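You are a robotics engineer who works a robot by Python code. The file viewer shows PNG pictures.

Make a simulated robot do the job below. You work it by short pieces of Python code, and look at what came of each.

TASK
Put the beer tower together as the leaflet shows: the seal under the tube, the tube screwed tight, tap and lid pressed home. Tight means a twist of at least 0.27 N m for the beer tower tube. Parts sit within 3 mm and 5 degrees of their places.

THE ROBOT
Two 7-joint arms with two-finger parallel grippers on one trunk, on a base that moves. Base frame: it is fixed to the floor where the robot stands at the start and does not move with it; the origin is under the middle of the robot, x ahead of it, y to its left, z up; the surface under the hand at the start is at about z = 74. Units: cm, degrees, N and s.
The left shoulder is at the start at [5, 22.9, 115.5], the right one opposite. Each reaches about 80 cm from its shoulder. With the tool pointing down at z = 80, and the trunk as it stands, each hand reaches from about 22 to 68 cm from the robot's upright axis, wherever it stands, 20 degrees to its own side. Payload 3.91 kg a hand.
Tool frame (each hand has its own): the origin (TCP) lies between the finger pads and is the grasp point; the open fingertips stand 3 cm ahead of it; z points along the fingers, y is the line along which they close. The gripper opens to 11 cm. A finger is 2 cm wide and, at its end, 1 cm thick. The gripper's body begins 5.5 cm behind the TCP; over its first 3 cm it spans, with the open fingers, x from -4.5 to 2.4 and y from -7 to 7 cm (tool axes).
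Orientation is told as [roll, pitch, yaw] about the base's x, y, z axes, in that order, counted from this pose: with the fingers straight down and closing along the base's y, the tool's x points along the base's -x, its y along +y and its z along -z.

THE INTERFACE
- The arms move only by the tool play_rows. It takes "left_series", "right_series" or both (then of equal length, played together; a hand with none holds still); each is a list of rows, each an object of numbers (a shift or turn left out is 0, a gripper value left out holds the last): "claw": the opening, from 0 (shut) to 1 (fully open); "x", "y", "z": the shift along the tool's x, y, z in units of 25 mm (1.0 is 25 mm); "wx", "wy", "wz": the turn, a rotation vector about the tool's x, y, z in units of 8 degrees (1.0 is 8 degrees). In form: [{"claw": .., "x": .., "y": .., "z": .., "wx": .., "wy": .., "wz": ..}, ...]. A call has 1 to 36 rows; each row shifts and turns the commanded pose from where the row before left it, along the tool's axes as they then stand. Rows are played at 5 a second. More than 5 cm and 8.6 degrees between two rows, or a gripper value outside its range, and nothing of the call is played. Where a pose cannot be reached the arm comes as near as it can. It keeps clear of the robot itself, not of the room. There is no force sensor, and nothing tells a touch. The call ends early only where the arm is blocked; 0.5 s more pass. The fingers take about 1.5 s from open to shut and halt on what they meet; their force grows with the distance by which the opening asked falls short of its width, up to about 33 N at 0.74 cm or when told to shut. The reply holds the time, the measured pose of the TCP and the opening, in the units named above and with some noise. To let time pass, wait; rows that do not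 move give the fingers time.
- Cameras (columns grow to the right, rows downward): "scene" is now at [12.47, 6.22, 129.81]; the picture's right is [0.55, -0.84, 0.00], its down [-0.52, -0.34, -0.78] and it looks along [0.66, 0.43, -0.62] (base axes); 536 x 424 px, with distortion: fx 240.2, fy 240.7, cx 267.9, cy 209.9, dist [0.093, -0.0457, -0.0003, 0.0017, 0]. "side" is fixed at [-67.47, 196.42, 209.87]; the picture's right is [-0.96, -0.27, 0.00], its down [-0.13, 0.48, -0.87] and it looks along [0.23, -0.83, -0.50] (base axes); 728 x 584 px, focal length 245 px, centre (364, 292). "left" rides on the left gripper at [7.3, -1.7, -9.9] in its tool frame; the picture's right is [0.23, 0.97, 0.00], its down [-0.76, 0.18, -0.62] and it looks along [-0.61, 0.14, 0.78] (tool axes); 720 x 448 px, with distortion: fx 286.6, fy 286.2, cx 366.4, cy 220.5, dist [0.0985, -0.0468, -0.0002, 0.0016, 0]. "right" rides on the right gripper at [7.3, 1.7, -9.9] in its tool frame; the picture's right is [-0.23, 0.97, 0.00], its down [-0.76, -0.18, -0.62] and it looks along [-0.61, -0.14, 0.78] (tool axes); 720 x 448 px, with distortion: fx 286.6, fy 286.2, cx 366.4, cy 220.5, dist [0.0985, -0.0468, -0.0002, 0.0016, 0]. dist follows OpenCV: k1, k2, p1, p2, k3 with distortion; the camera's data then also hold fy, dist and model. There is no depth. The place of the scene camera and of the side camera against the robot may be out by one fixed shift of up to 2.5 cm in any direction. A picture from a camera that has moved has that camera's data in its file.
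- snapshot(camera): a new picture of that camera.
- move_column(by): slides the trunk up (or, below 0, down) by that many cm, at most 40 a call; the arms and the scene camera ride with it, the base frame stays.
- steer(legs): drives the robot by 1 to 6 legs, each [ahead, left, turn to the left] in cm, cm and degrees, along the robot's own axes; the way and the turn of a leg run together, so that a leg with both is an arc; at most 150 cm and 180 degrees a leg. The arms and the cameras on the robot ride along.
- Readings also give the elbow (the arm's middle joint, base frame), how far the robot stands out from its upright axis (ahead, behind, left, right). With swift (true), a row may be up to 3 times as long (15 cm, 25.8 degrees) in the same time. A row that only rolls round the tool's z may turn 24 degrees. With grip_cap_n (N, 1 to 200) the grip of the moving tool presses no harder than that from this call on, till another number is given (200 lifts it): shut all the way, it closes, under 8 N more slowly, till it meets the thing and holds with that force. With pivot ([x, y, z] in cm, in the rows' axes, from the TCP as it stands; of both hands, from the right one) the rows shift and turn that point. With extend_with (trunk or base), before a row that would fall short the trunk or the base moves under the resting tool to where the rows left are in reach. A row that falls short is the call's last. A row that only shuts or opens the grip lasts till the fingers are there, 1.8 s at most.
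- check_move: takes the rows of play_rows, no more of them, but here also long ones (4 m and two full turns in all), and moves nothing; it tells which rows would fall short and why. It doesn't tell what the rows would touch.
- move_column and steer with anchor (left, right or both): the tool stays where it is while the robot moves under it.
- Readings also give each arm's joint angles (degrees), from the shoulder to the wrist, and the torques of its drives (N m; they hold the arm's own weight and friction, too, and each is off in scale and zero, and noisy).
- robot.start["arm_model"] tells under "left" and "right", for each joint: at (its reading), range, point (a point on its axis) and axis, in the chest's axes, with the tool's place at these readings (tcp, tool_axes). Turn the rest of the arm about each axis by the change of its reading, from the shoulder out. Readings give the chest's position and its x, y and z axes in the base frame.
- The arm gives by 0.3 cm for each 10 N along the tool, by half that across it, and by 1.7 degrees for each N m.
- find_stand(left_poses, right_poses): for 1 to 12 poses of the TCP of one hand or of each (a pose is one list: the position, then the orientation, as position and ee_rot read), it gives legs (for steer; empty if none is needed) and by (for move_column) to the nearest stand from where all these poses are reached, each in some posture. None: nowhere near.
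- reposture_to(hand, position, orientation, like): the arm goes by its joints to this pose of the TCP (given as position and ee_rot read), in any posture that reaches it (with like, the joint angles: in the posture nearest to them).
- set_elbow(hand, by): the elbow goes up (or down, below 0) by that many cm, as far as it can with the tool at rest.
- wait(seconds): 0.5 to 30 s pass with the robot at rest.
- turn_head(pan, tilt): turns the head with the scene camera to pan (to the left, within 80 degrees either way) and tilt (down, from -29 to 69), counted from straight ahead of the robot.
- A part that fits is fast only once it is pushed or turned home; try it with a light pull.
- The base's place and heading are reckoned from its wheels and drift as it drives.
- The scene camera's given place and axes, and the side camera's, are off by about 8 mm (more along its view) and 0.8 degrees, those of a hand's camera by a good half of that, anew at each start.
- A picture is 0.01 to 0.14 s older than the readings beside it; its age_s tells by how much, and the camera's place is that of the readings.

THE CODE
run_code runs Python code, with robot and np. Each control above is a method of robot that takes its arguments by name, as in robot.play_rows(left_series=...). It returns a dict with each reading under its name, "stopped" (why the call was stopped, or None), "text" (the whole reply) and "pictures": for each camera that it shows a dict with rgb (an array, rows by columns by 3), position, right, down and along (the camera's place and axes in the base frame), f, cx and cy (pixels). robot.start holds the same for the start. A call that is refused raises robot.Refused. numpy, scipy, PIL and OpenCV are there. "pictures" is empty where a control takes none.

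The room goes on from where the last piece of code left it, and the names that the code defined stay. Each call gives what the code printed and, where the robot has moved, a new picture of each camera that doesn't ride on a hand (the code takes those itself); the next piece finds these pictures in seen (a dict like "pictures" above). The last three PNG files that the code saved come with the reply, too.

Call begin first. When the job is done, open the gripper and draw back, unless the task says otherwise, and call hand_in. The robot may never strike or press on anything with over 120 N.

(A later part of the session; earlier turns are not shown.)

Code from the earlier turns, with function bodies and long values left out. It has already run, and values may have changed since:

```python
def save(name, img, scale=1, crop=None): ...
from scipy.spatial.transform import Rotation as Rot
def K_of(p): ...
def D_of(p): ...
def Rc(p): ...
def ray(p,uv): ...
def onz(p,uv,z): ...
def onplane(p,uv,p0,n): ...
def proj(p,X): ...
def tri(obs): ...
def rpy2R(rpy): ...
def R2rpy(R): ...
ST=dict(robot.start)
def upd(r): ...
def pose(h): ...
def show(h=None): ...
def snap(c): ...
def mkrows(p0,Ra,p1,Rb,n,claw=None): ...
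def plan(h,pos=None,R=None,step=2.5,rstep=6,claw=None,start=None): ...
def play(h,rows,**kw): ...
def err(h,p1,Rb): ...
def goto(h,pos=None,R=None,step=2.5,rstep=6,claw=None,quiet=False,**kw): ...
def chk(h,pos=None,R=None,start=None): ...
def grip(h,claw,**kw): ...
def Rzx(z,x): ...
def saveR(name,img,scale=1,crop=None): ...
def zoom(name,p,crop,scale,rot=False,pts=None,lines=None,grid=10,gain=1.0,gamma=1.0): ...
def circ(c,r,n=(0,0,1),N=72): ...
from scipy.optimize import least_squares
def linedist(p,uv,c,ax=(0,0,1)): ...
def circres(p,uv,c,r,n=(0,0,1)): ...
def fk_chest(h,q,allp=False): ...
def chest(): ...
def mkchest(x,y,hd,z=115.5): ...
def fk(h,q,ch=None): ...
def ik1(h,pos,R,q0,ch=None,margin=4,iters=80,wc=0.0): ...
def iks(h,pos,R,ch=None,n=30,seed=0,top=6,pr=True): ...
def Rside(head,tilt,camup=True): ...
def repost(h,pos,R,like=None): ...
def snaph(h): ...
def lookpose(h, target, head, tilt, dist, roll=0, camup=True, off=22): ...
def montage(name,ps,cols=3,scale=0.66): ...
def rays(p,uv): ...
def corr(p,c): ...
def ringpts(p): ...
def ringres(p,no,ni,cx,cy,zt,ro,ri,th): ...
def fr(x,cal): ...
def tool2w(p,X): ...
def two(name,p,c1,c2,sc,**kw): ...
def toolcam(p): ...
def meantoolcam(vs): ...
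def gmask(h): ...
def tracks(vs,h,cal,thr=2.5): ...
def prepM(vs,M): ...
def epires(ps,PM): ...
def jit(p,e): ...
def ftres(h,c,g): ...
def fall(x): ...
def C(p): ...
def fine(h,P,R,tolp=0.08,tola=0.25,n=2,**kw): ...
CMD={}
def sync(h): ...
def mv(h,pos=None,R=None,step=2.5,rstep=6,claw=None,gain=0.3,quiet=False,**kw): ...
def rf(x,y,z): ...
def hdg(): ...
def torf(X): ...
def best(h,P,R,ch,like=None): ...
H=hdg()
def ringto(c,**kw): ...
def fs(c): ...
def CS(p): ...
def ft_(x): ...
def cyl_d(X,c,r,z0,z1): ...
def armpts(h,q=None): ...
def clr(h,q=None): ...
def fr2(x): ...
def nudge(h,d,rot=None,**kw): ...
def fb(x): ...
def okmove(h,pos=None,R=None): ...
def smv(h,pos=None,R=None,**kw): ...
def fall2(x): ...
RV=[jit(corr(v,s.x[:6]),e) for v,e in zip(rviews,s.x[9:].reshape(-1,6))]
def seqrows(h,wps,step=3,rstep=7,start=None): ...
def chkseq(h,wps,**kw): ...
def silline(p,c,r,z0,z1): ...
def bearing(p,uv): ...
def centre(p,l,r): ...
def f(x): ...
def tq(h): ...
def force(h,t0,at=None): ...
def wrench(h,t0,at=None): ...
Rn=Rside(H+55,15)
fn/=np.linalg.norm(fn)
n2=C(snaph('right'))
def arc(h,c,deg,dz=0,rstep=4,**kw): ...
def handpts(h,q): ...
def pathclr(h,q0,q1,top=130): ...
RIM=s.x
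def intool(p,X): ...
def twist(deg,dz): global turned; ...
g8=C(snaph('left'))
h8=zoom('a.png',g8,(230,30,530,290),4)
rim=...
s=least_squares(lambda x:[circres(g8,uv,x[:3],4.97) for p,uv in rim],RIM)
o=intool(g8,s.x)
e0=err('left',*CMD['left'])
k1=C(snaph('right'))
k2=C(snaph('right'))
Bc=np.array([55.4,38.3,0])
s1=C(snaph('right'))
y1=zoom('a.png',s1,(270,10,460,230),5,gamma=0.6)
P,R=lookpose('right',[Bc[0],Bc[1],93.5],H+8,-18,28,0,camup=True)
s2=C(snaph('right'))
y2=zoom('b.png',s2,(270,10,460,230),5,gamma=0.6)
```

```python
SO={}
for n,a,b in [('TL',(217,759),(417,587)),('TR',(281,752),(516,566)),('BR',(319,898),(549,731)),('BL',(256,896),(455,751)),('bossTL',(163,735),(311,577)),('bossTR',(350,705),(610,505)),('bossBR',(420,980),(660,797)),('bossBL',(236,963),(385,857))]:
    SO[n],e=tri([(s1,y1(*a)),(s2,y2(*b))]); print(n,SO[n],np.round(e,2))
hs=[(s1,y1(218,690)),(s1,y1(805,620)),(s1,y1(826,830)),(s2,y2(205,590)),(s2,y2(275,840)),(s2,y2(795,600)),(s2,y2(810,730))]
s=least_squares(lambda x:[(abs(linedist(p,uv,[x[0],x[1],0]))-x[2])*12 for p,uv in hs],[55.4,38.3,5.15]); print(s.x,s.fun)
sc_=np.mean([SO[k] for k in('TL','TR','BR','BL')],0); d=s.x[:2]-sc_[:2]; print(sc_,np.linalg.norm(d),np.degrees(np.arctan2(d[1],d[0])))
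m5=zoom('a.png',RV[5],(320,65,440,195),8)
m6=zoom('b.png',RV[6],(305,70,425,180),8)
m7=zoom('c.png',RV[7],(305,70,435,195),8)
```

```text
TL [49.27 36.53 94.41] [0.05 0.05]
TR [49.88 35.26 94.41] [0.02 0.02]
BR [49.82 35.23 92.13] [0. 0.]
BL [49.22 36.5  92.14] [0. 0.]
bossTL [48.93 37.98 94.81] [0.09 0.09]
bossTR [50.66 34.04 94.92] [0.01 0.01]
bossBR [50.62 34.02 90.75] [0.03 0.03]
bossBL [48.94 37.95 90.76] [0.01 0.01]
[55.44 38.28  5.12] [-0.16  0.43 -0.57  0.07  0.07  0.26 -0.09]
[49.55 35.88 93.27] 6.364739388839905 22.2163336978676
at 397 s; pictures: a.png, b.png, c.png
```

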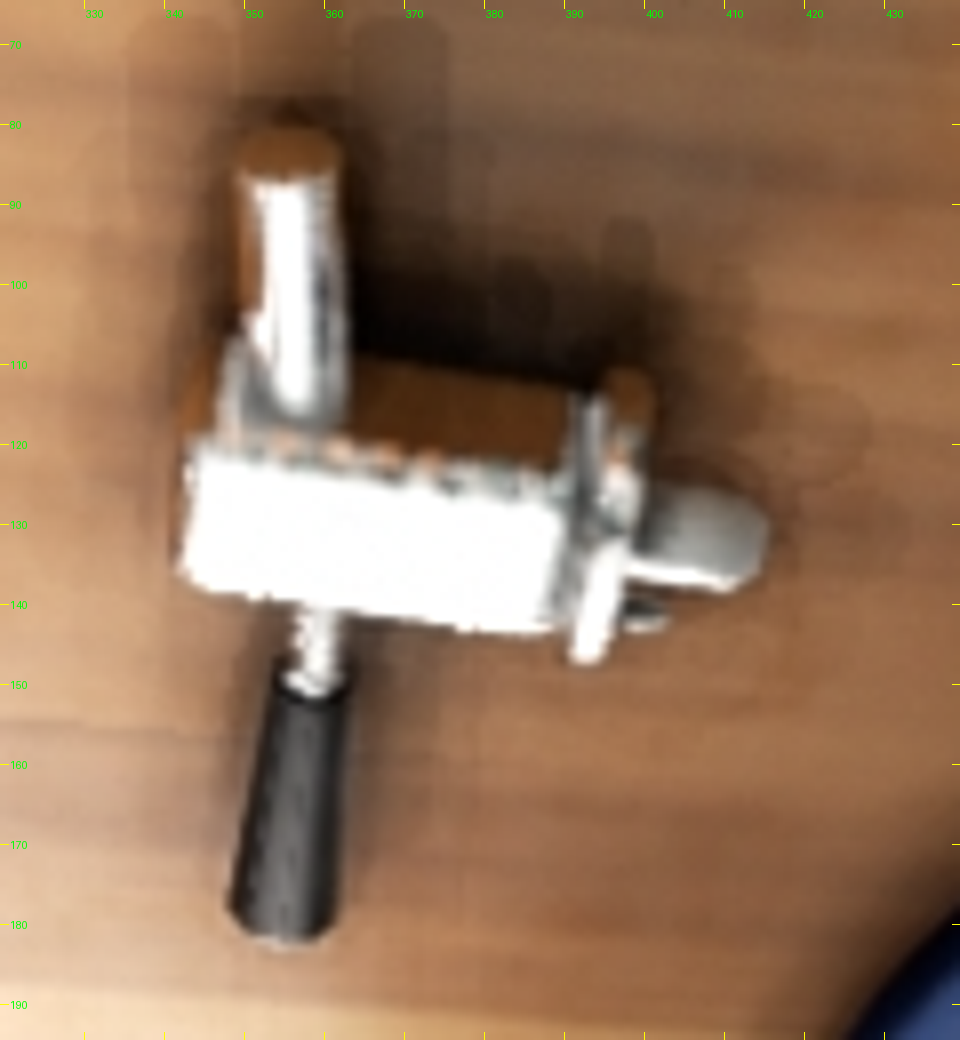

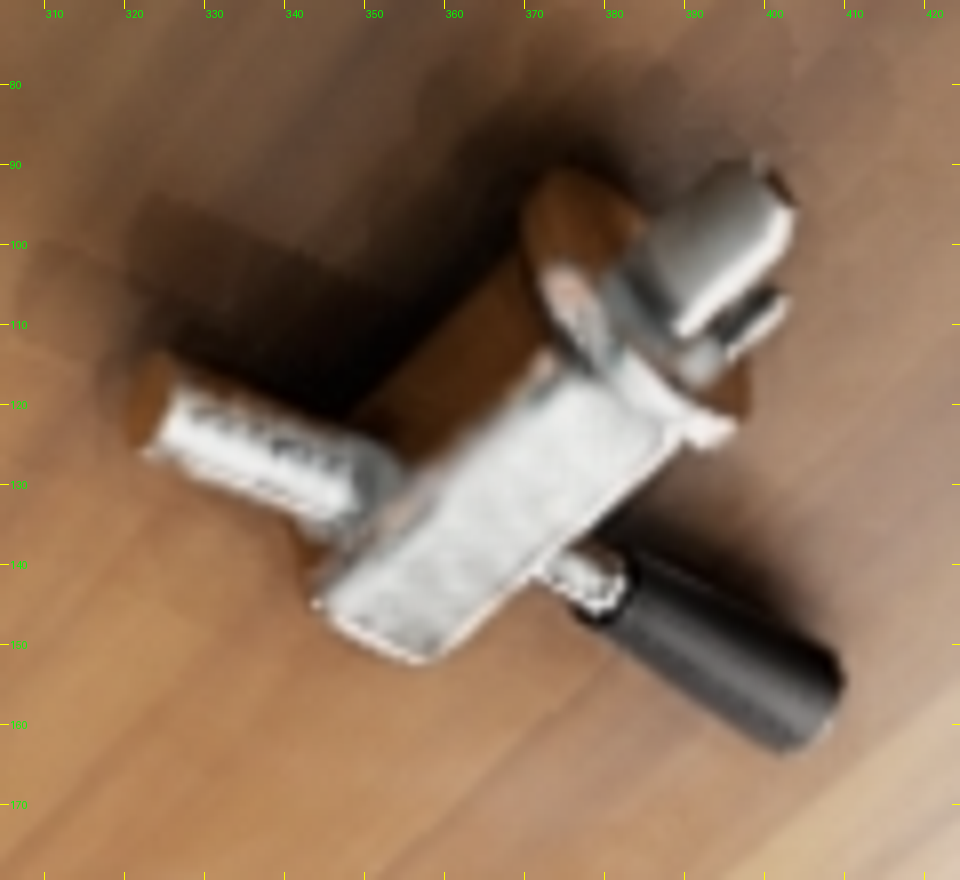

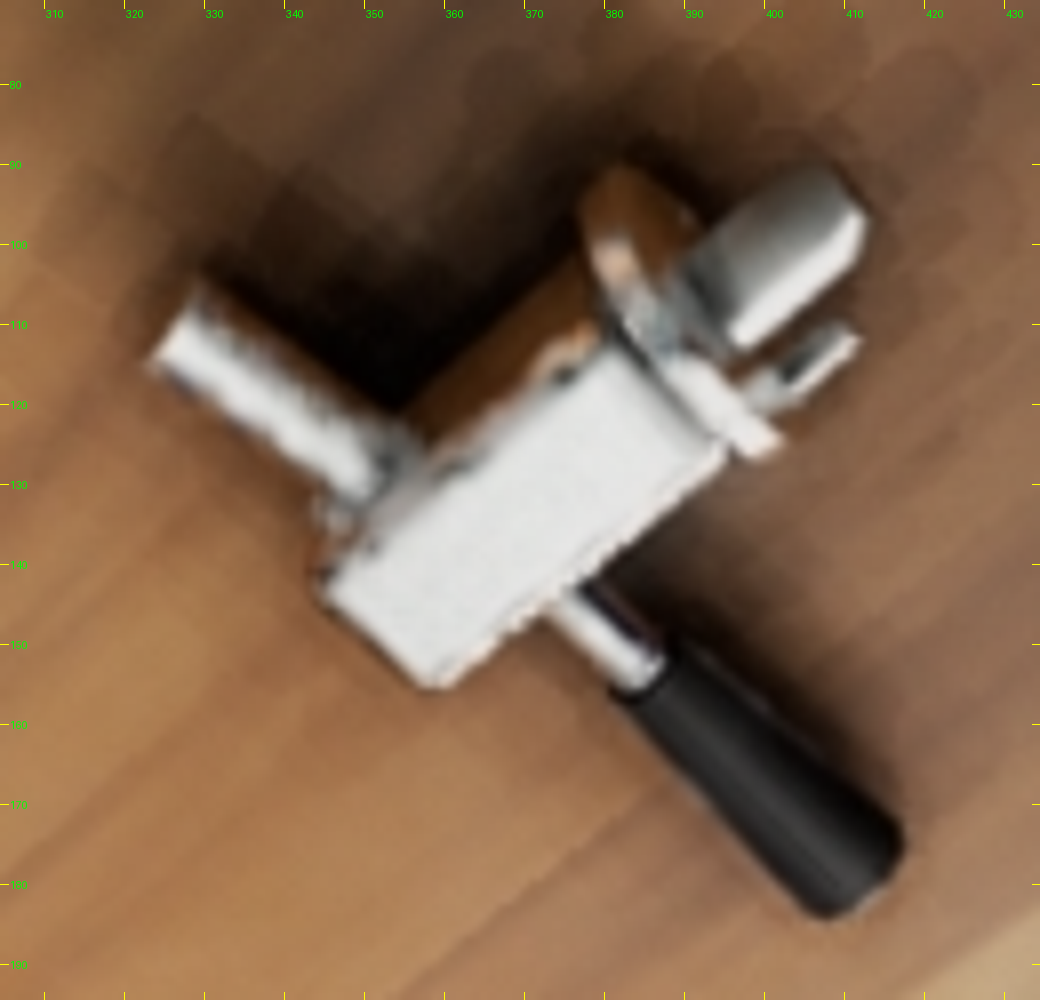

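```python
TP={}
for n,a,b,c in [('peg',(762,540),(778,190),(848,192)),('pin',(668,616),(783,298),(850,333)),('handle',(283,925),(812,715),(868,880)),('spout',(290,152),(150,402),(175,322)),('cFU',(183,575),(430,660),(435,688)),('cFD',(192,455),(322,603),(325,592)),('cRU',(548,632),(682,440),(728,455)),('cRD',(565,510),(575,368),(620,342))]:
    TP[n],e=tri([(RV[5],m5(*a)),(RV[6],m6(*b)),(RV[7],m7(*c))]); print(n,TP[n],np.round(e,2))
a_=(TP['cRU']+TP['cRD']-TP['cFU']-TP['cFD'])/2; u_=(TP['cRU']+TP['cFU']-TP['cRD']-TP['cFD'])/2
print(a_,np.linalg.norm(a_),u_,np.linalg.norm(u_)); a_/=np.linalg.norm(a_); u_-=a_*(u_@a_); u_/=np.linalg.norm(u_); s_=np.cross(a_,u_)
print(a_,u_,s_)
for n in TP: print(n,np.array([a_,u_,s_])@(TP[n]-TP['peg']))
c0,_=chest(); 
ah=np.radians(22.2); A=np.array([np.cos(ah),np.sin(ah),0]); Rins=Rzx(np.cross(A,[0,0,1]),-A); Rpk=Rzx([0,0,-1],-a_)
for dx,dy,cz in[(1,-10,115),(1,-16,115)]:
    cw=rf(dx,dy,cz); ch=mkchest(cw[0],cw[1],H,cz); print(dx,dy,cz)
    print('pick'); iks('left',[48.3,19.5,77.5],Rpk,ch,n=20,top=3)
    print('ins'); iks('left',np.r_[sc_[:2],92.8]-2.5*A,Rins,ch,n=20,top=3)
    print('neck'); iks('right',[55.4,37,83.5],Rside(H+85,15),ch,n=20,top=2)
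    print('back'); iks('right',np.array([55.44,38.28,92.8])+6.2*A,Rside(112.2,0),ch,n=20,top=2)
```

```text
peg [47.6  23.05 75.87] [0.09 0.12 0.04]
pin [49.04 22.45 75.68] [0.06 0.09 0.05]
handle [56.27 19.53 74.8 ] [0.07 0.07 0.12]
spout [45.11 15.94 75.56] [0.03 0.04 0.03]
cFU [50.3  16.24 75.9 ] [0.05 0.08 0.08]
cFD [48.48 15.83 76.11] [0.08 0.02 0.07]
cRU [49.21 20.73 76.57] [0.04 0.05 0.06]
cRD [47.53 20.26 76.53] [0.05 0.03 0.08]
[-1.02  4.46  0.54] 4.605669504494026 [ 1.75  0.44 -0.09] 1.804027995399387
[-0.22  0.97  0.12] [ 0.97  0.23 -0.05] [-0.08  0.1  -0.99]
peg [0. 0. 0.]
pin [-0.91  1.27  0.03]
handle [-5.45  7.67  0.05]
spout [-6.36 -4.03 -0.23]
cFU [-7.18  1.07 -0.93]
cFD [-7.15 -0.81 -1.05]
cRU [-2.51  1.   -1.05]
cRD [-2.61 -0.74 -0.93]
1 -10 115
pick
  m13 [  39.   -8.  -60.   75. -150.  102.  -28.] elbow [28. 41. 92.]
  m11 [  36.  -10.  -55.   75.   24. -104.  148.] elbow [27. 40. 91.]
  m4 [  98.  -19. -139.   75.  -62.   44.  -11.] elbow [ 38.  38. 118.]
ins
  m40 [  9.  24. -17. 104. 108. -60.  17.] elbow [11. 56. 87.]
  m16 [  7.  -7.  10. 104.  82. -93.  19.] elbow [14. 41. 85.]
  m14 [  89.   45. -133.  104.   52.   44.  108.] elbow [ 25.  68. 113.]
neck
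  m41 [  68.   21. -106.   69.    7.   31. -121.] elbow [ 46.  -5. 103.]
  m40 [ 42.  17. -59.  69. -61.  43. -84.] elbow [40. -5. 93.]
back
  m19 [  70.   -2.  -99.   21.    6.   76. -113.] elbow [ 45.   8. 104.]
  m18 [ 63.  -3. -61.  21. 146. -78.  74.] elbow [ 44.   8. 102.]
1 -16 115
pick
  m9 [  35.    0.  -55.   87. -151.  106.  -32.] elbow [27. 40. 90.]
  m9 [  34.    0.  -55.   87.   29. -106.  148.] elbow [27. 40. 90.]
  m6 [ 101.  -11. -141.   87.  -68.   39.   -9.] elbow [ 39.  37. 119.]
ins
  m42 [  8.  35. -16. 102. 121. -61.  10.] elbow [10. 55. 90.]
  m23 [  7.   3.  12. 102.  93. -92.  20.] elbow [14. 41. 85.]
  m14 [ 23.  53. -44. 102. 150. -46.  -9.] elbow [12. 62. 97.]
neck
  m36 [  58.   13.  -88.   63.  -25.   30. -101.] elbow [45. -6. 99.]
  m34 [  68.   11. -106.   63.    9.   28. -121.] elbow [ 47.  -5. 103.]
back
  none
at 397 s; pictures: none, as the robot has not moved
```

```python
smv('right',rf(36,-22,97),Rside(H+35,5)); smv('right',rf(38,-36,102),Rside(H+35,10))
smv('left',rf(48,22,132),rpy2R([0,0,H+120]))
smv('left',rf(34,30,118),rpy2R([0,0,H+95]))
r=upd(robot.move_column(by=-11.5)); 
r=upd(robot.steer(legs=[[1,-10,0]])); sync('left'); sync('right'); show(); H=hdg(); print(H)
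p=CS(snap('scene')); zoom('s.png',p,(100,20,436,424),3,grid=20,pts=[TP['peg'],TP['handle'],sc_])
```

```text
right at [44.34, 15.61, 96.99] err [-0.01 -0.02  0.01] [ 0.24 -0.18 -0.12] w 11.01 q [25.2, 76.4, -85.5, 121.2, -96.8, -40.9, -34.0]
right at [49.26, 2.32, 101.94] err [0.17 0.08 0.06] [ 0.03  0.18 -0.23] w 11.01 q [28.5, 96.5, -79.9, 114.0, -122.3, -39.2, 8.1]
left at [46.27, 61.19, 131.99] err [-0.13 -0.04  0.01] [0.29 0.13 0.28] w 10.99 q [126.5, 37.4, -101.0, 79.3, -63.4, 106.3, -17.3]
left at [30.79, 65.75, 118.1] err [-0.06  0.03 -0.1 ] [0.06 0.13 0.38] w 10.99 q [121.3, 73.3, -103.1, 125.0, -73.0, 98.7, -33.5]
left [34.14, 56.26, 106.63] [0.0, 0.1, 107.7] w 10.99 q [121.8, 73.3, -103.7, 125.0, -72.9, 98.5, -33.5] el [9.91, 73.55, 120.49]
right [52.44, -7.11, 90.51] [-0.3, 79.8, -132.3] w 11.01 q [34.4, 96.5, -85.2, 114.2, -123.1, -38.2, 8.9] el [23.78, -32.39, 116.48]
t 409.7 base [7.45, 19.35, 12.7] chest [7.53, 19.39, 115.27] stopped None
13.032839454367133
at 410 s; pictures: scene, side, s.png
```

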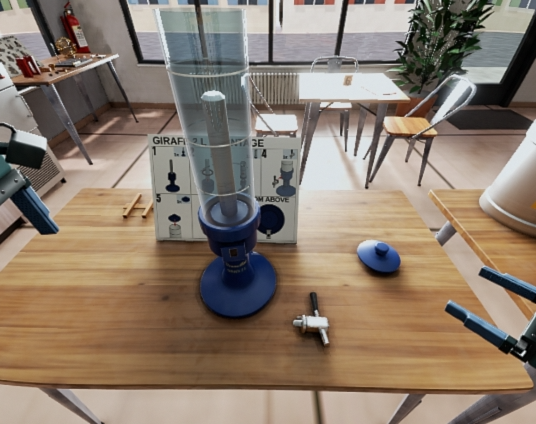

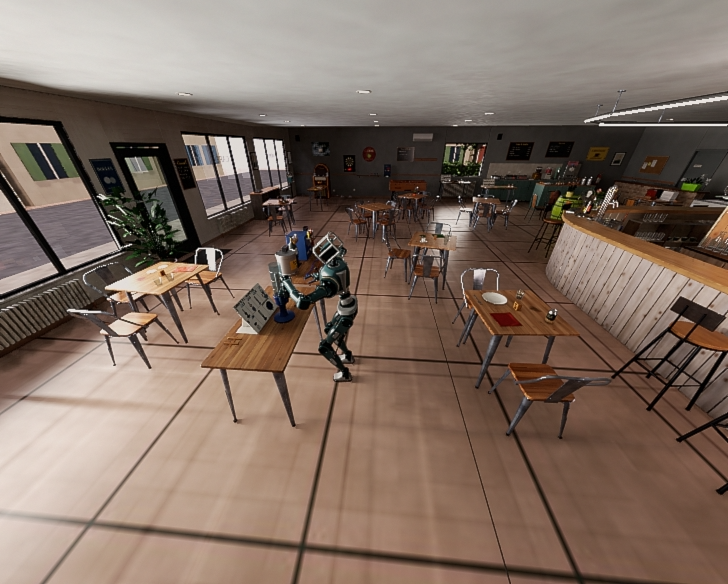

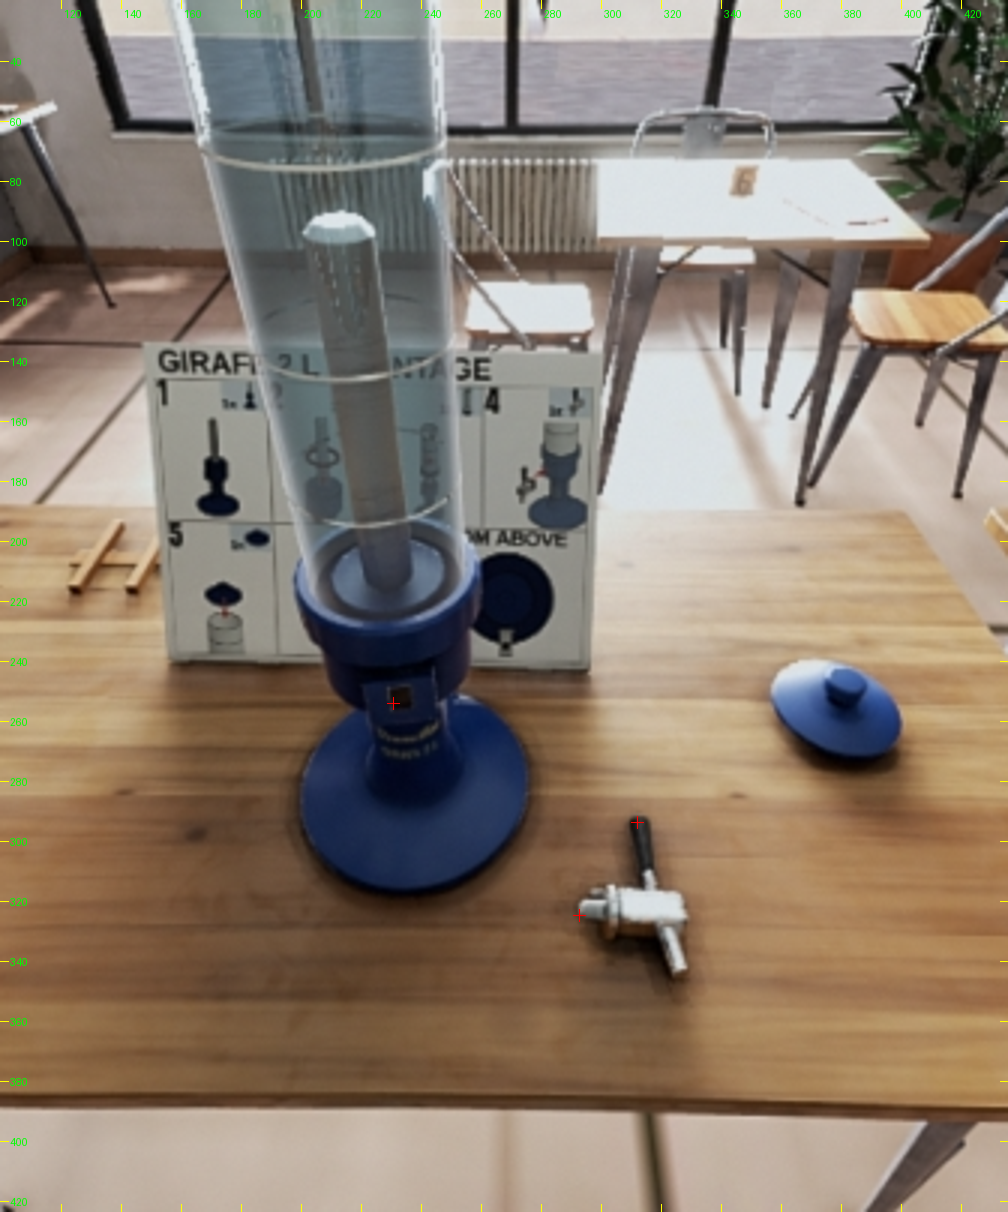

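```python
def tclr(h):
    q=ST[h+'_joint angles']; return round(float(min(cyl_d(handpts(h,q),Bc,6.5,88,130).min(),cyl_d(armpts(h,q),Bc,6.5,88,130).min()-5.5)),1)
Ttap=TP['peg'].copy(); Rtap=np.array([a_,u_,s_]).T
Rpk=Rzx(s_,-a_); G=Ttap-3.7*a_; Rv=rpy2R([0,0,H+92])
wps=[(rf(31,12,99),Rv),(rf(33,-3,93),Rv),(G-10*s_-3*a_,Rpk),(G-5*s_,Rpk),(G-2*s_,Rpk)]
if chkseq('left',wps):
    for P,R in wps[:3]:
        mv('left',P,R,step=2); print(tclr('left'),torf(ST['left_elbow']))
c1=C(snaph('left'))
q1=zoom('a.png',c1,(260,40,460,240),6,pts=list(TP.values()))
```

```text
16 every row is in reach
left at [34.9, 37.9, 99.02] err [ 0.12  0.17 -0.02] [-0.29 -0.08  0.13] w 10.99 q [111.2, 39.9, -105.5, 132.5, -79.1, 78.3, 1.1]
6.6 [ 28.54  41.23 123.82]
left at [40.29, 24.01, 92.91] err [ 0.07 -0.1   0.09] [-0.19 -0.05  0.13] w 10.99 q [100.8, 8.8, -106.2, 110.0, -84.7, 72.9, 10.8]
5.0 [ 35.51  25.73 120.65]
left at [49.81, 15.65, 84.95] err [ 0.03 -0.12  0.05] [-0.09  0.08  0.17] w 10.99 q [87.2, -16.6, -110.2, 63.5, -82.0, 78.5, -11.0]
3.2 [ 33.92  12.06 113.35]
at 417 s; pictures: scene, side, a.png
```

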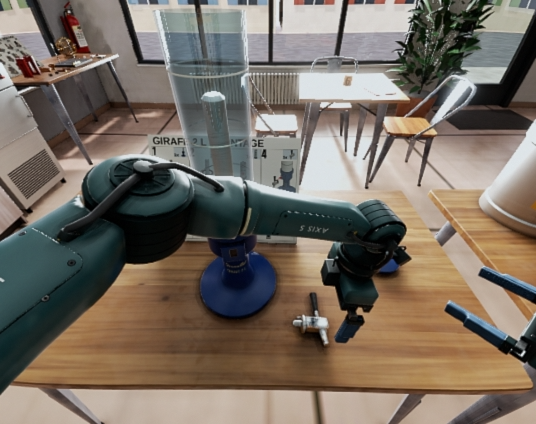

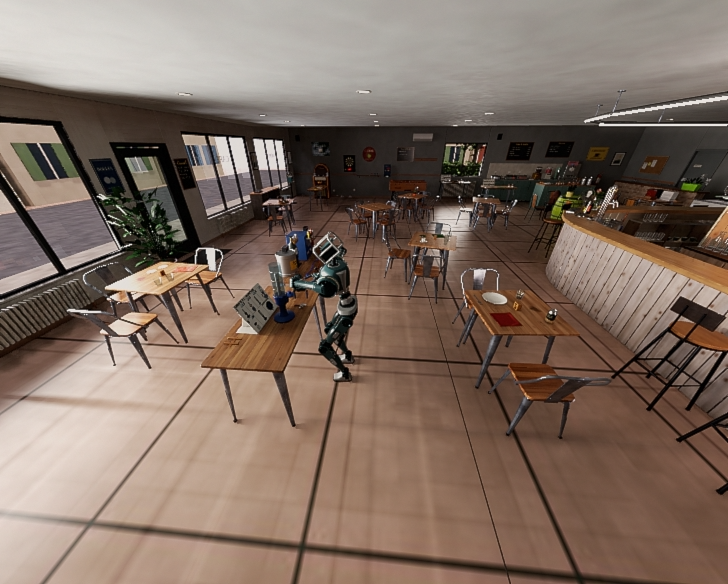

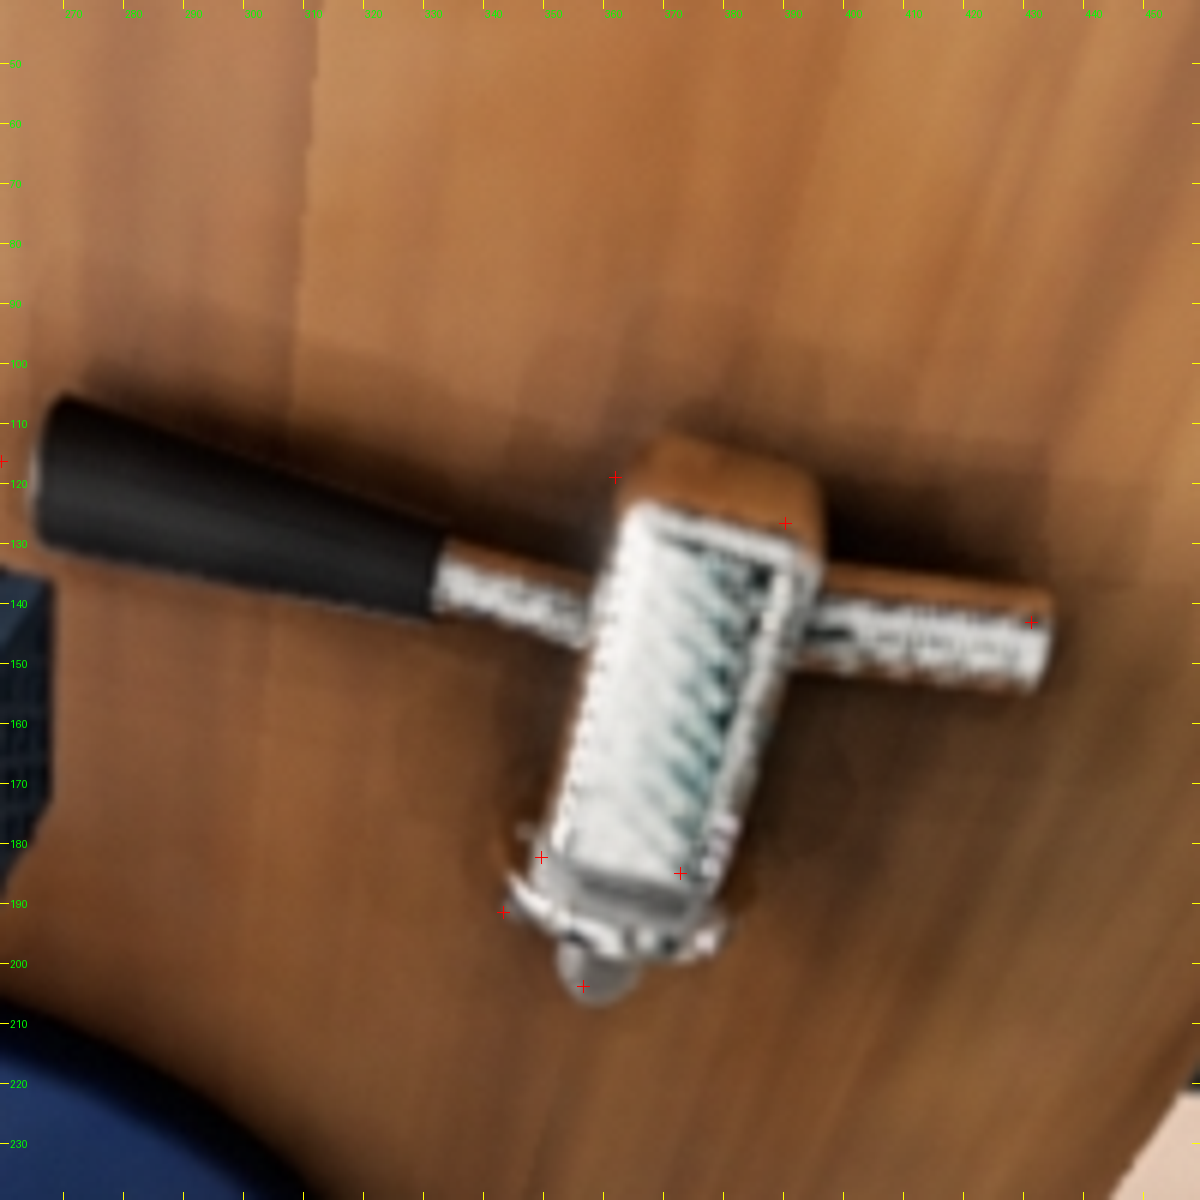

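```python
smv('left',G-8*s_+2.5*a_,Rpk,step=1.5); print(tclr('left'))
c2=C(snaph('left')); q2=zoom('a.png',c2,(250,0,490,170),5,gamma=0.8)
Rq=Rot.from_rotvec(np.radians(25)*a_).as_matrix()@Rpk; print(Rq[:,2])
if Rq[0,2]<0: Rq=Rot.from_rotvec(np.radians(-25)*a_).as_matrix()@Rpk
smv('left',G-7*Rq[:,2]+1.0*a_,Rq,step=1.5); print(tclr('left'))
c3=C(snaph('left')); q3=zoom('b.png',c3,(250,20,490,190),5,gamma=0.8)
```

```text
left at [48.45, 21.05, 83.63] err [0.02 0.01 0.04] [0.14 0.44 0.21] w 10.99 q [88.3, -6.3, -112.3, 76.7, -84.6, 74.9, -8.0]
1.1
[-0.48 -0.   -0.88]
left at [45.79, 19.16, 82.13] err [ 0.01 -0.05 -0.13] [ 0.13  0.03 -0.14] w 10.99 q [92.5, -12.7, -120.6, 93.4, -109.9, 72.2, 22.6]
5.1
at 420 s; pictures: scene, side, a.png, b.png
```

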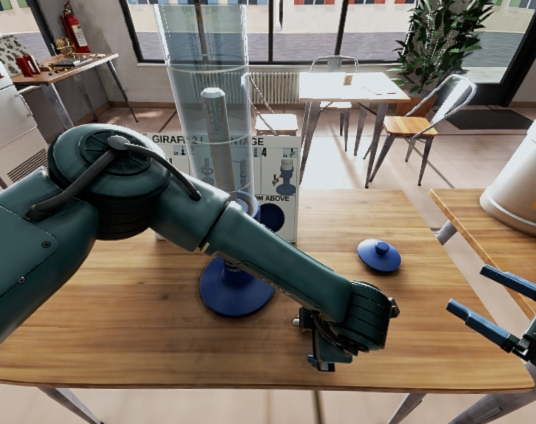

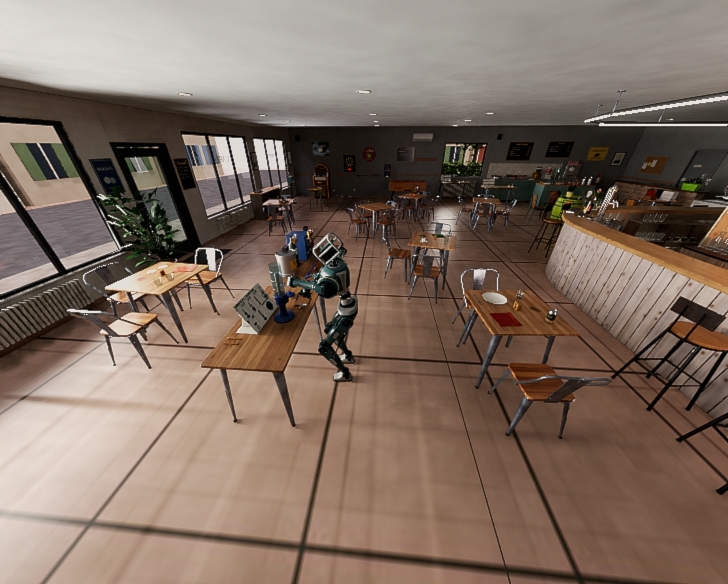

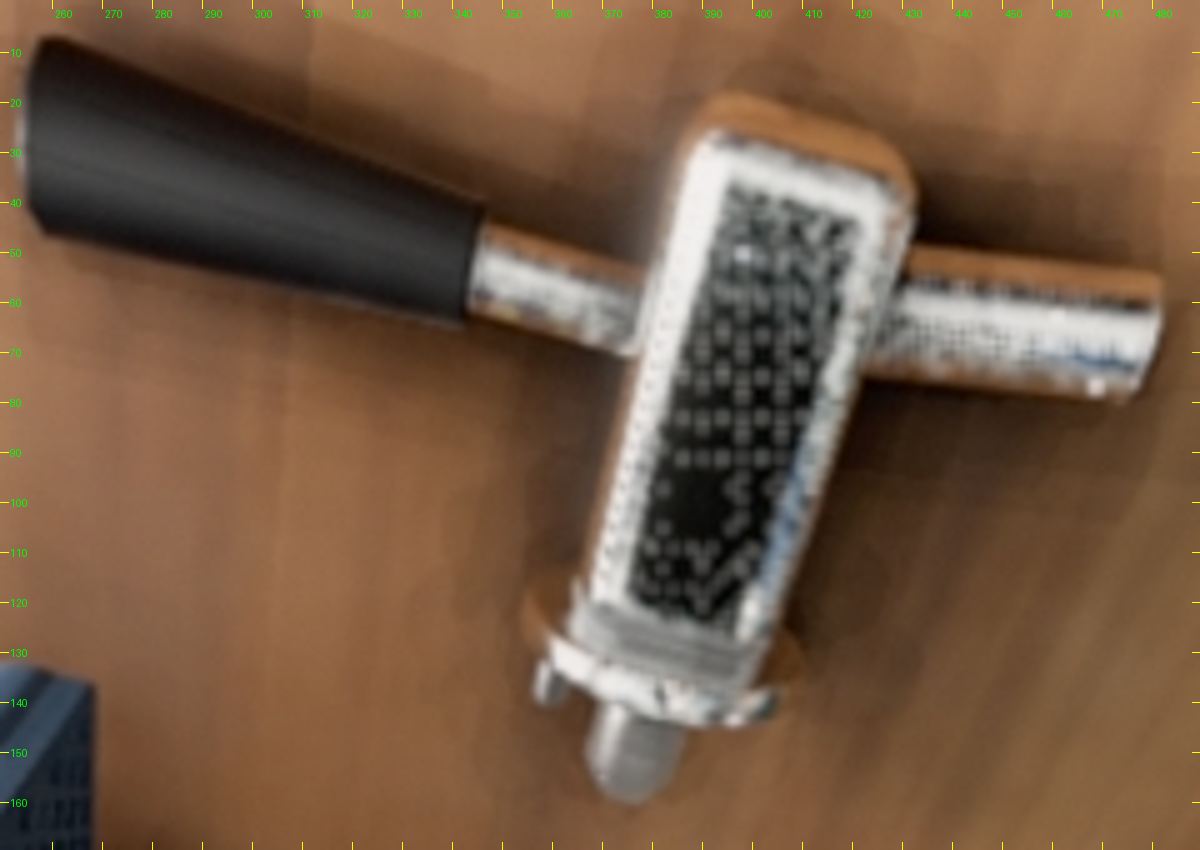

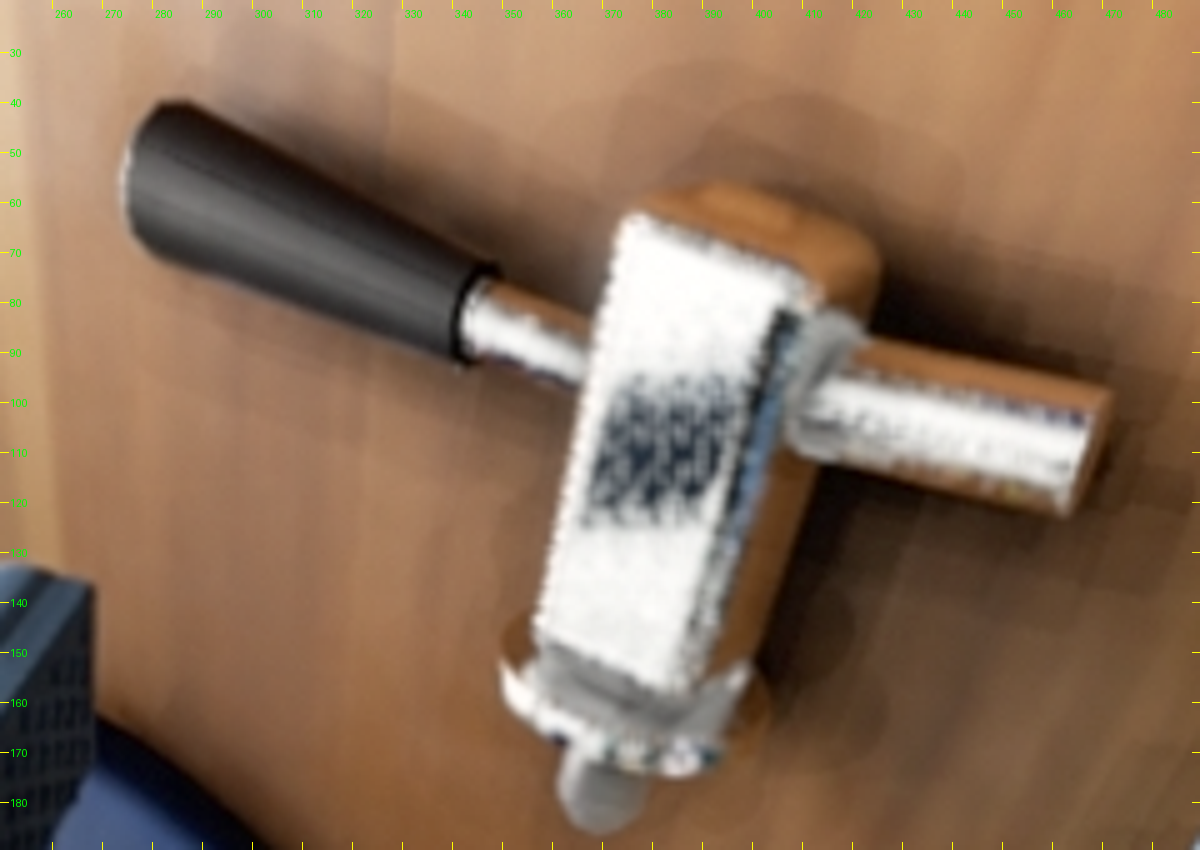

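```python
SH0=dict(b0=-7.35,hu=1.1,hs=1.1,f1=-1.95,ft=0.4,fr=1.65,pr=0.68,pu=1.27,p1=-0.9,ha=-5.5,h0=2.8,h1=7.45,hr0=0.52,hr1=0.82,sa0=-6.3,sa1=-6.3,s1=-4.0,sr=0.57)
_t=np.linspace(0,2*np.pi,32,endpoint=False); _c,_s=np.cos(_t),np.sin(_t)
def ca(a,r,u=0): return np.c_[np.full(32,a),u+r*_c,r*_s]
def cu(u,r,a): return np.c_[a+r*_c,np.full(32,u),r*_s]
def parts(S):
    e=0.2; f0=S['f1']-S['ft']; box=[]
    for a,sa in((S['b0'],1),(f0,-1)):
        for su in(1,-1):
            for ss in(1,-1):
                box+=[[a,su*(S['hu']-e),ss*(S['hs']-e)],[a+sa*e,su*S['hu'],ss*(S['hs']-e)],[a+sa*e,su*(S['hu']-e),ss*S['hs']]]
    return dict(body=np.array(box),flange=np.r_[ca(f0,S['fr']),ca(S['f1'],S['fr'])],peg=np.r_[ca(S['f1'],S['pr']),ca(-0.4,S['pr']),ca(0,S['pr']-0.25)],
        pin=np.r_[ca(S['f1'],0.2,S['pu']),ca(S['p1'],0.2,S['pu'])],handle=np.r_[cu(S['h0'],S['hr0'],S['ha']),cu(S['h1'],S['hr1'],S['ha']),cu(S['h1']+0.3,S['hr1']-0.3,S['ha'])],
        spout=np.r_[cu(-1.0,S['sr'],S['sa0']),cu(S['s1'],S['sr'],S['sa1'])])
from scipy.spatial import ConvexHull
def silres(p,T,R,PT,picks):
    out=[]
    for k,uv in picks.items():
        eq=ConvexHull(proj(p,T+PT[k]@R.T)).equations; out.append((np.array(uv)@eq[:,:2].T+eq[:,2]).max(1))
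    return np.concatenate(out)
def outl(p,T,R,S):
    L=[]
    for k,X in parts(S).items():
        W=T+X@R.T; v=ConvexHull(proj(p,W)).vertices; L.append(W[np.r_[v,v[0]]])
    return L
def PK(inv,**kw): return {k:[inv(*q) for q in v] for k,v in kw.items()}
obsL=[(c1,PK(q1,handle=[(70,395),(250,465),(440,535),(432,618),(250,583),(45,545),(32,475)],spout=[(850,567),(1045,590),(1030,692),(830,672),(1050,640)],body=[(660,435),(740,452),(815,490),(825,560),(770,720),(735,830),(622,490),(590,620),(555,780)],peg=[(558,965),(595,1005),(635,975)],flange=[(497,870),(680,962),(520,912)])),
      (c2,PK(q2,handle=[(55,36),(260,122),(480,205),(465,325),(250,280),(45,233),(22,135)],spout=[(940,245),(1155,272),(1130,400),(880,377),(1158,330)],body=[(730,92),(830,122),(905,165),(915,230),(840,450),(790,610),(690,140),(645,280),(600,520)],peg=[(588,745),(600,785),(635,803),(668,775),(683,735)],flange=[(525,605),(540,645),(700,726),(805,665),(775,712)],pin=[(535,685),(550,706)])),
      (c3,PK(q3,handle=[(185,100),(340,180),(495,262),(460,365),(300,310),(160,255),(121,190)],spout=[(900,343),(1110,390),(1065,517),(860,468),(1093,455)],body=[(720,182),(810,205),(878,255),(805,490),(765,640),(622,225),(585,380),(545,580)],peg=[(558,790),(595,832),(643,790)],flange=[(502,660),(520,718),(680,776),(770,705)]))]
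obsR=[(RV[5],PK(m5,handle=[(272,680),(228,905),(283,945),(337,915),(350,700)],spout=[(238,175),(290,128),(343,175),(348,320)],body=[(180,575),(200,592),(450,628),(500,372),(178,440)],peg=[(660,484),(735,490),(768,535),(735,590),(660,585)],flange=[(630,367),(655,400),(588,667),(570,640)],pin=[(668,616),(645,632)])),
      (RV[6],PK(m6,handle=[(650,555),(825,650),(845,685),(785,752),(600,632)],spout=[(165,355),(300,412),(125,440),(250,497)],body=[(425,662),(520,590),(620,497),(400,362),(480,285),(325,612)],peg=[(700,190),(755,163),(795,215),(750,280),(690,332)],flange=[(565,168),(525,215),(735,432),(750,390)],pin=[(787,300),(740,352)])),
      (RV[7],PK(m7,handle=[(700,648),(905,830),(880,895),(825,917),(720,812),(612,695)],spout=[(205,278),(330,372),(150,365),(280,452)],body=[(435,690),(520,625),(660,515),(450,365),(540,283),(375,645)],peg=[(740,205),(815,165),(868,220),(820,280),(760,335)],flange=[(622,163),(580,205),(760,460),(782,438)],pin=[(862,340),(820,380),(835,322)]))]
keys=list(SH0); 
def TRof(x,T0,R0_): return T0+x[:3],Rot.from_rotvec(np.radians(x[3:6])).as_matrix()@R0_
def ftap(x):
    S=dict(zip(keys,x[12:12+len(keys)])); PT=parts(S); E=x[12+len(keys):].reshape(3,3); r=[]
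    T,R=TRof(x[:6],Ttap,Rtap)
    for (p,pk),e in zip(obsL,E): r.append(silres(p,T+e,R,PT,pk)/0.6)
    T,R=TRof(x[6:12],Ttap,Rtap)
    for p,pk in obsR: r.append(silres(p,T,R,PT,pk)/0.6)
    return np.concatenate(r+[(x[12:12+len(keys)]-np.array([SH0[k] for k in keys]))/0.3,E.ravel()/0.06,(x[3:6]-x[9:12])/0.4])
x0=np.r_[0,0.3,0,0,0,0,np.zeros(6),[SH0[k] for k in keys],np.zeros(9)]
s=least_squares(ftap,x0,loss='soft_l1',diff_step=None,x_scale=1.0,max_nfev=40); print(np.sqrt(np.mean(s.fun**2)))
SH=dict(zip(keys,s.x[12:12+len(keys)])); print({k:round(v,2) for k,v in SH.items()}); print(s.x[:12],s.x[12+len(keys):])
TtL,RtL=TRof(s.x[:6],Ttap,Rtap); print(TtL,RtL.T)
zoom('a.png',c3,(250,20,490,190),5,gamma=0.8,lines=outl(c3,TtL,RtL,SH))
Tr,Rr=TRof(s.x[6:12],Ttap,Rtap); zoom('b.png',RV[7],(305,70,435,195),7,lines=outl(RV[7],Tr,Rr,SH))
```

```text
1.1125103987866285
{'b0': np.float64(-7.36), 'hu': np.float64(1.14), 'hs': np.float64(1.13), 'f1': np.float64(-1.88), 'ft': np.float64(0.35), 'fr': np.float64(1.76), 'pr': np.float64(0.57), 'pu': np.float64(1.27), 'p1': np.float64(-0.96), 'ha': np.float64(-5.4), 'h0': np.float64(2.81), 'h1': np.float64(7.36), 'hr0': np.float64(0.52), 'hr1': np.float64(0.87), 'sa0': np.float64(-6.04), 'sa1': np.float64(-6.42), 's1': np.float64(-3.96), 'sr': np.float64(0.6)}
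[-0.17  0.3  -0.26 -2.25  1.95 -0.71 -0.05  0.06  0.06 -1.82  1.94 -0.42] [-0.06 -0.01 -0.05 -0.01 -0.06 -0.01  0.1   0.09  0.09]
[47.43 23.35 75.61] [[-0.21  0.97  0.09]
 [ 0.97  0.21 -0.09]
 [-0.11  0.06 -0.99]]
at 420 s; pictures: a.png, b.png
```

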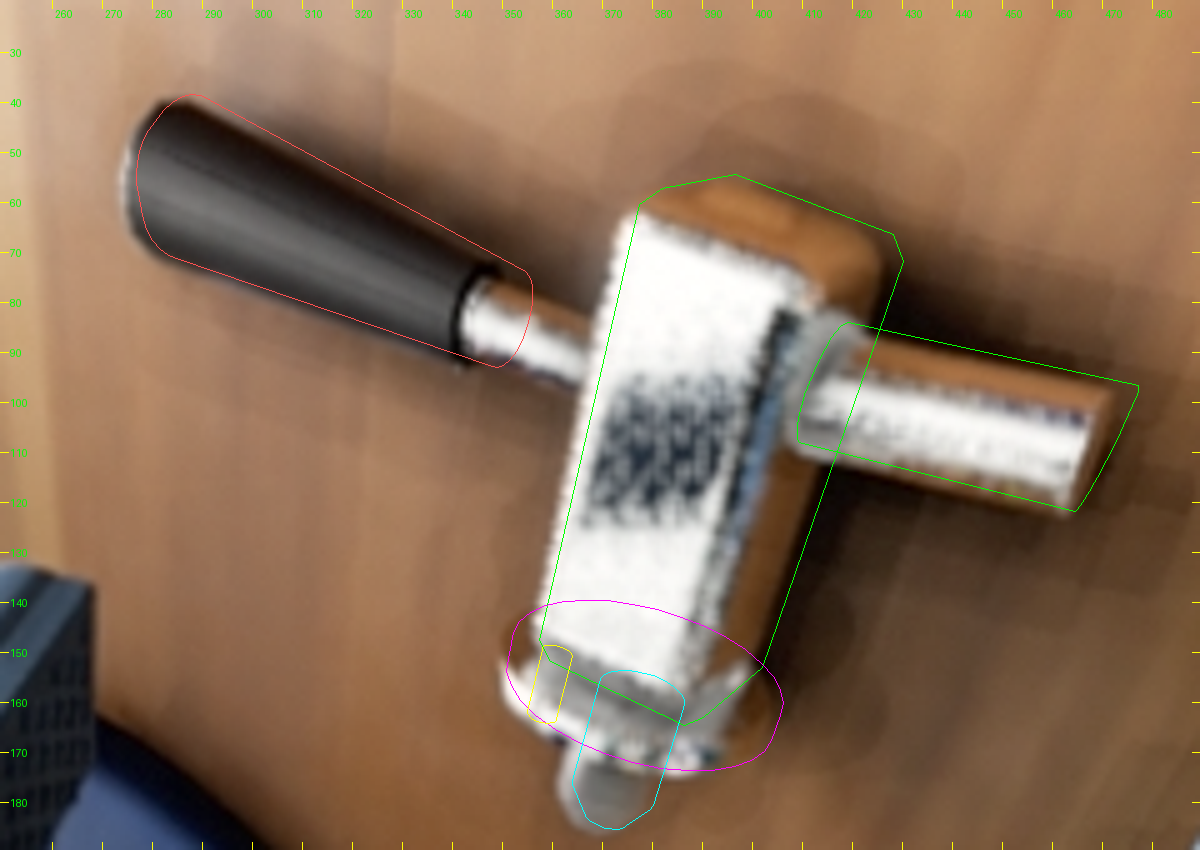

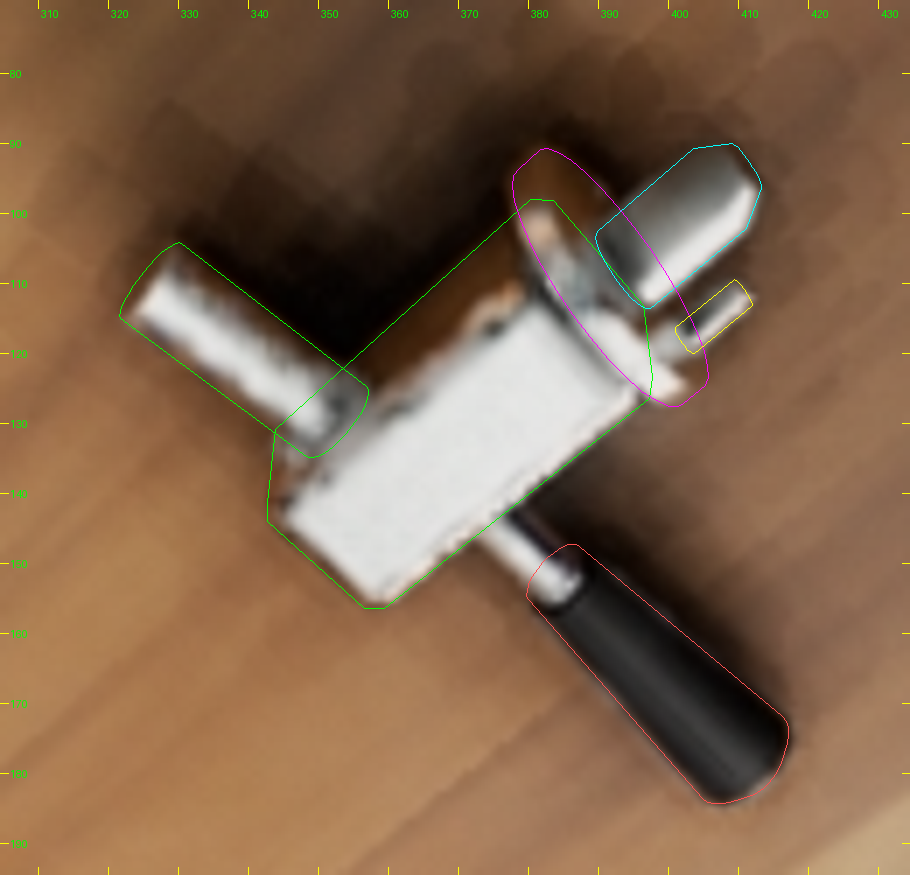

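```python
aL,uL,sL=RtL.T; Rpk=Rzx(sL,-aL); G=TtL-3.6*aL
q,ok=ik1('left',G-2.15*sL,Rpk,ST['left_joint angles']); print(q,ok,cyl_d(armpts('left',q),Bc,5.9,88,130).min()-5.0)
smv('left',G-7*sL,Rpk,step=1.5); print(tclr('left'))
grip('left',0.345)
mv('left',G-5*sL,Rpk,step=0.7); print(tclr('left'),torf(ST['left_elbow']))
c4=C(snaph('left')); q4=zoom('a.png',c4,(230,50,510,260),5,gamma=0.8,lines=outl(c4,TtL,RtL,SH))
```

```text
[  80.97  -10.3  -115.62   67.18  -84.72   70.51  -13.28] True 2.7681921242842638
left at [48.98, 19.39, 82.41] err [-0.05 -0.01 -0.16] [ 0.42 -0.32 -0.02] w 10.99 q [84.8, -8.4, -110.1, 70.8, -83.8, 75.6, -12.4]
1.1
left grip 3.97
left at [48.69, 19.46, 80.23] err [0.03 0.05 0.03] [-0.17  0.06 -0.08] w 3.83 q [82.7, -9.0, -111.8, 69.5, -85.4, 74.1, -12.3]
1.3 [ 34.85  15.94 110.2 ]
at 425 s; pictures: scene, side, a.png
```

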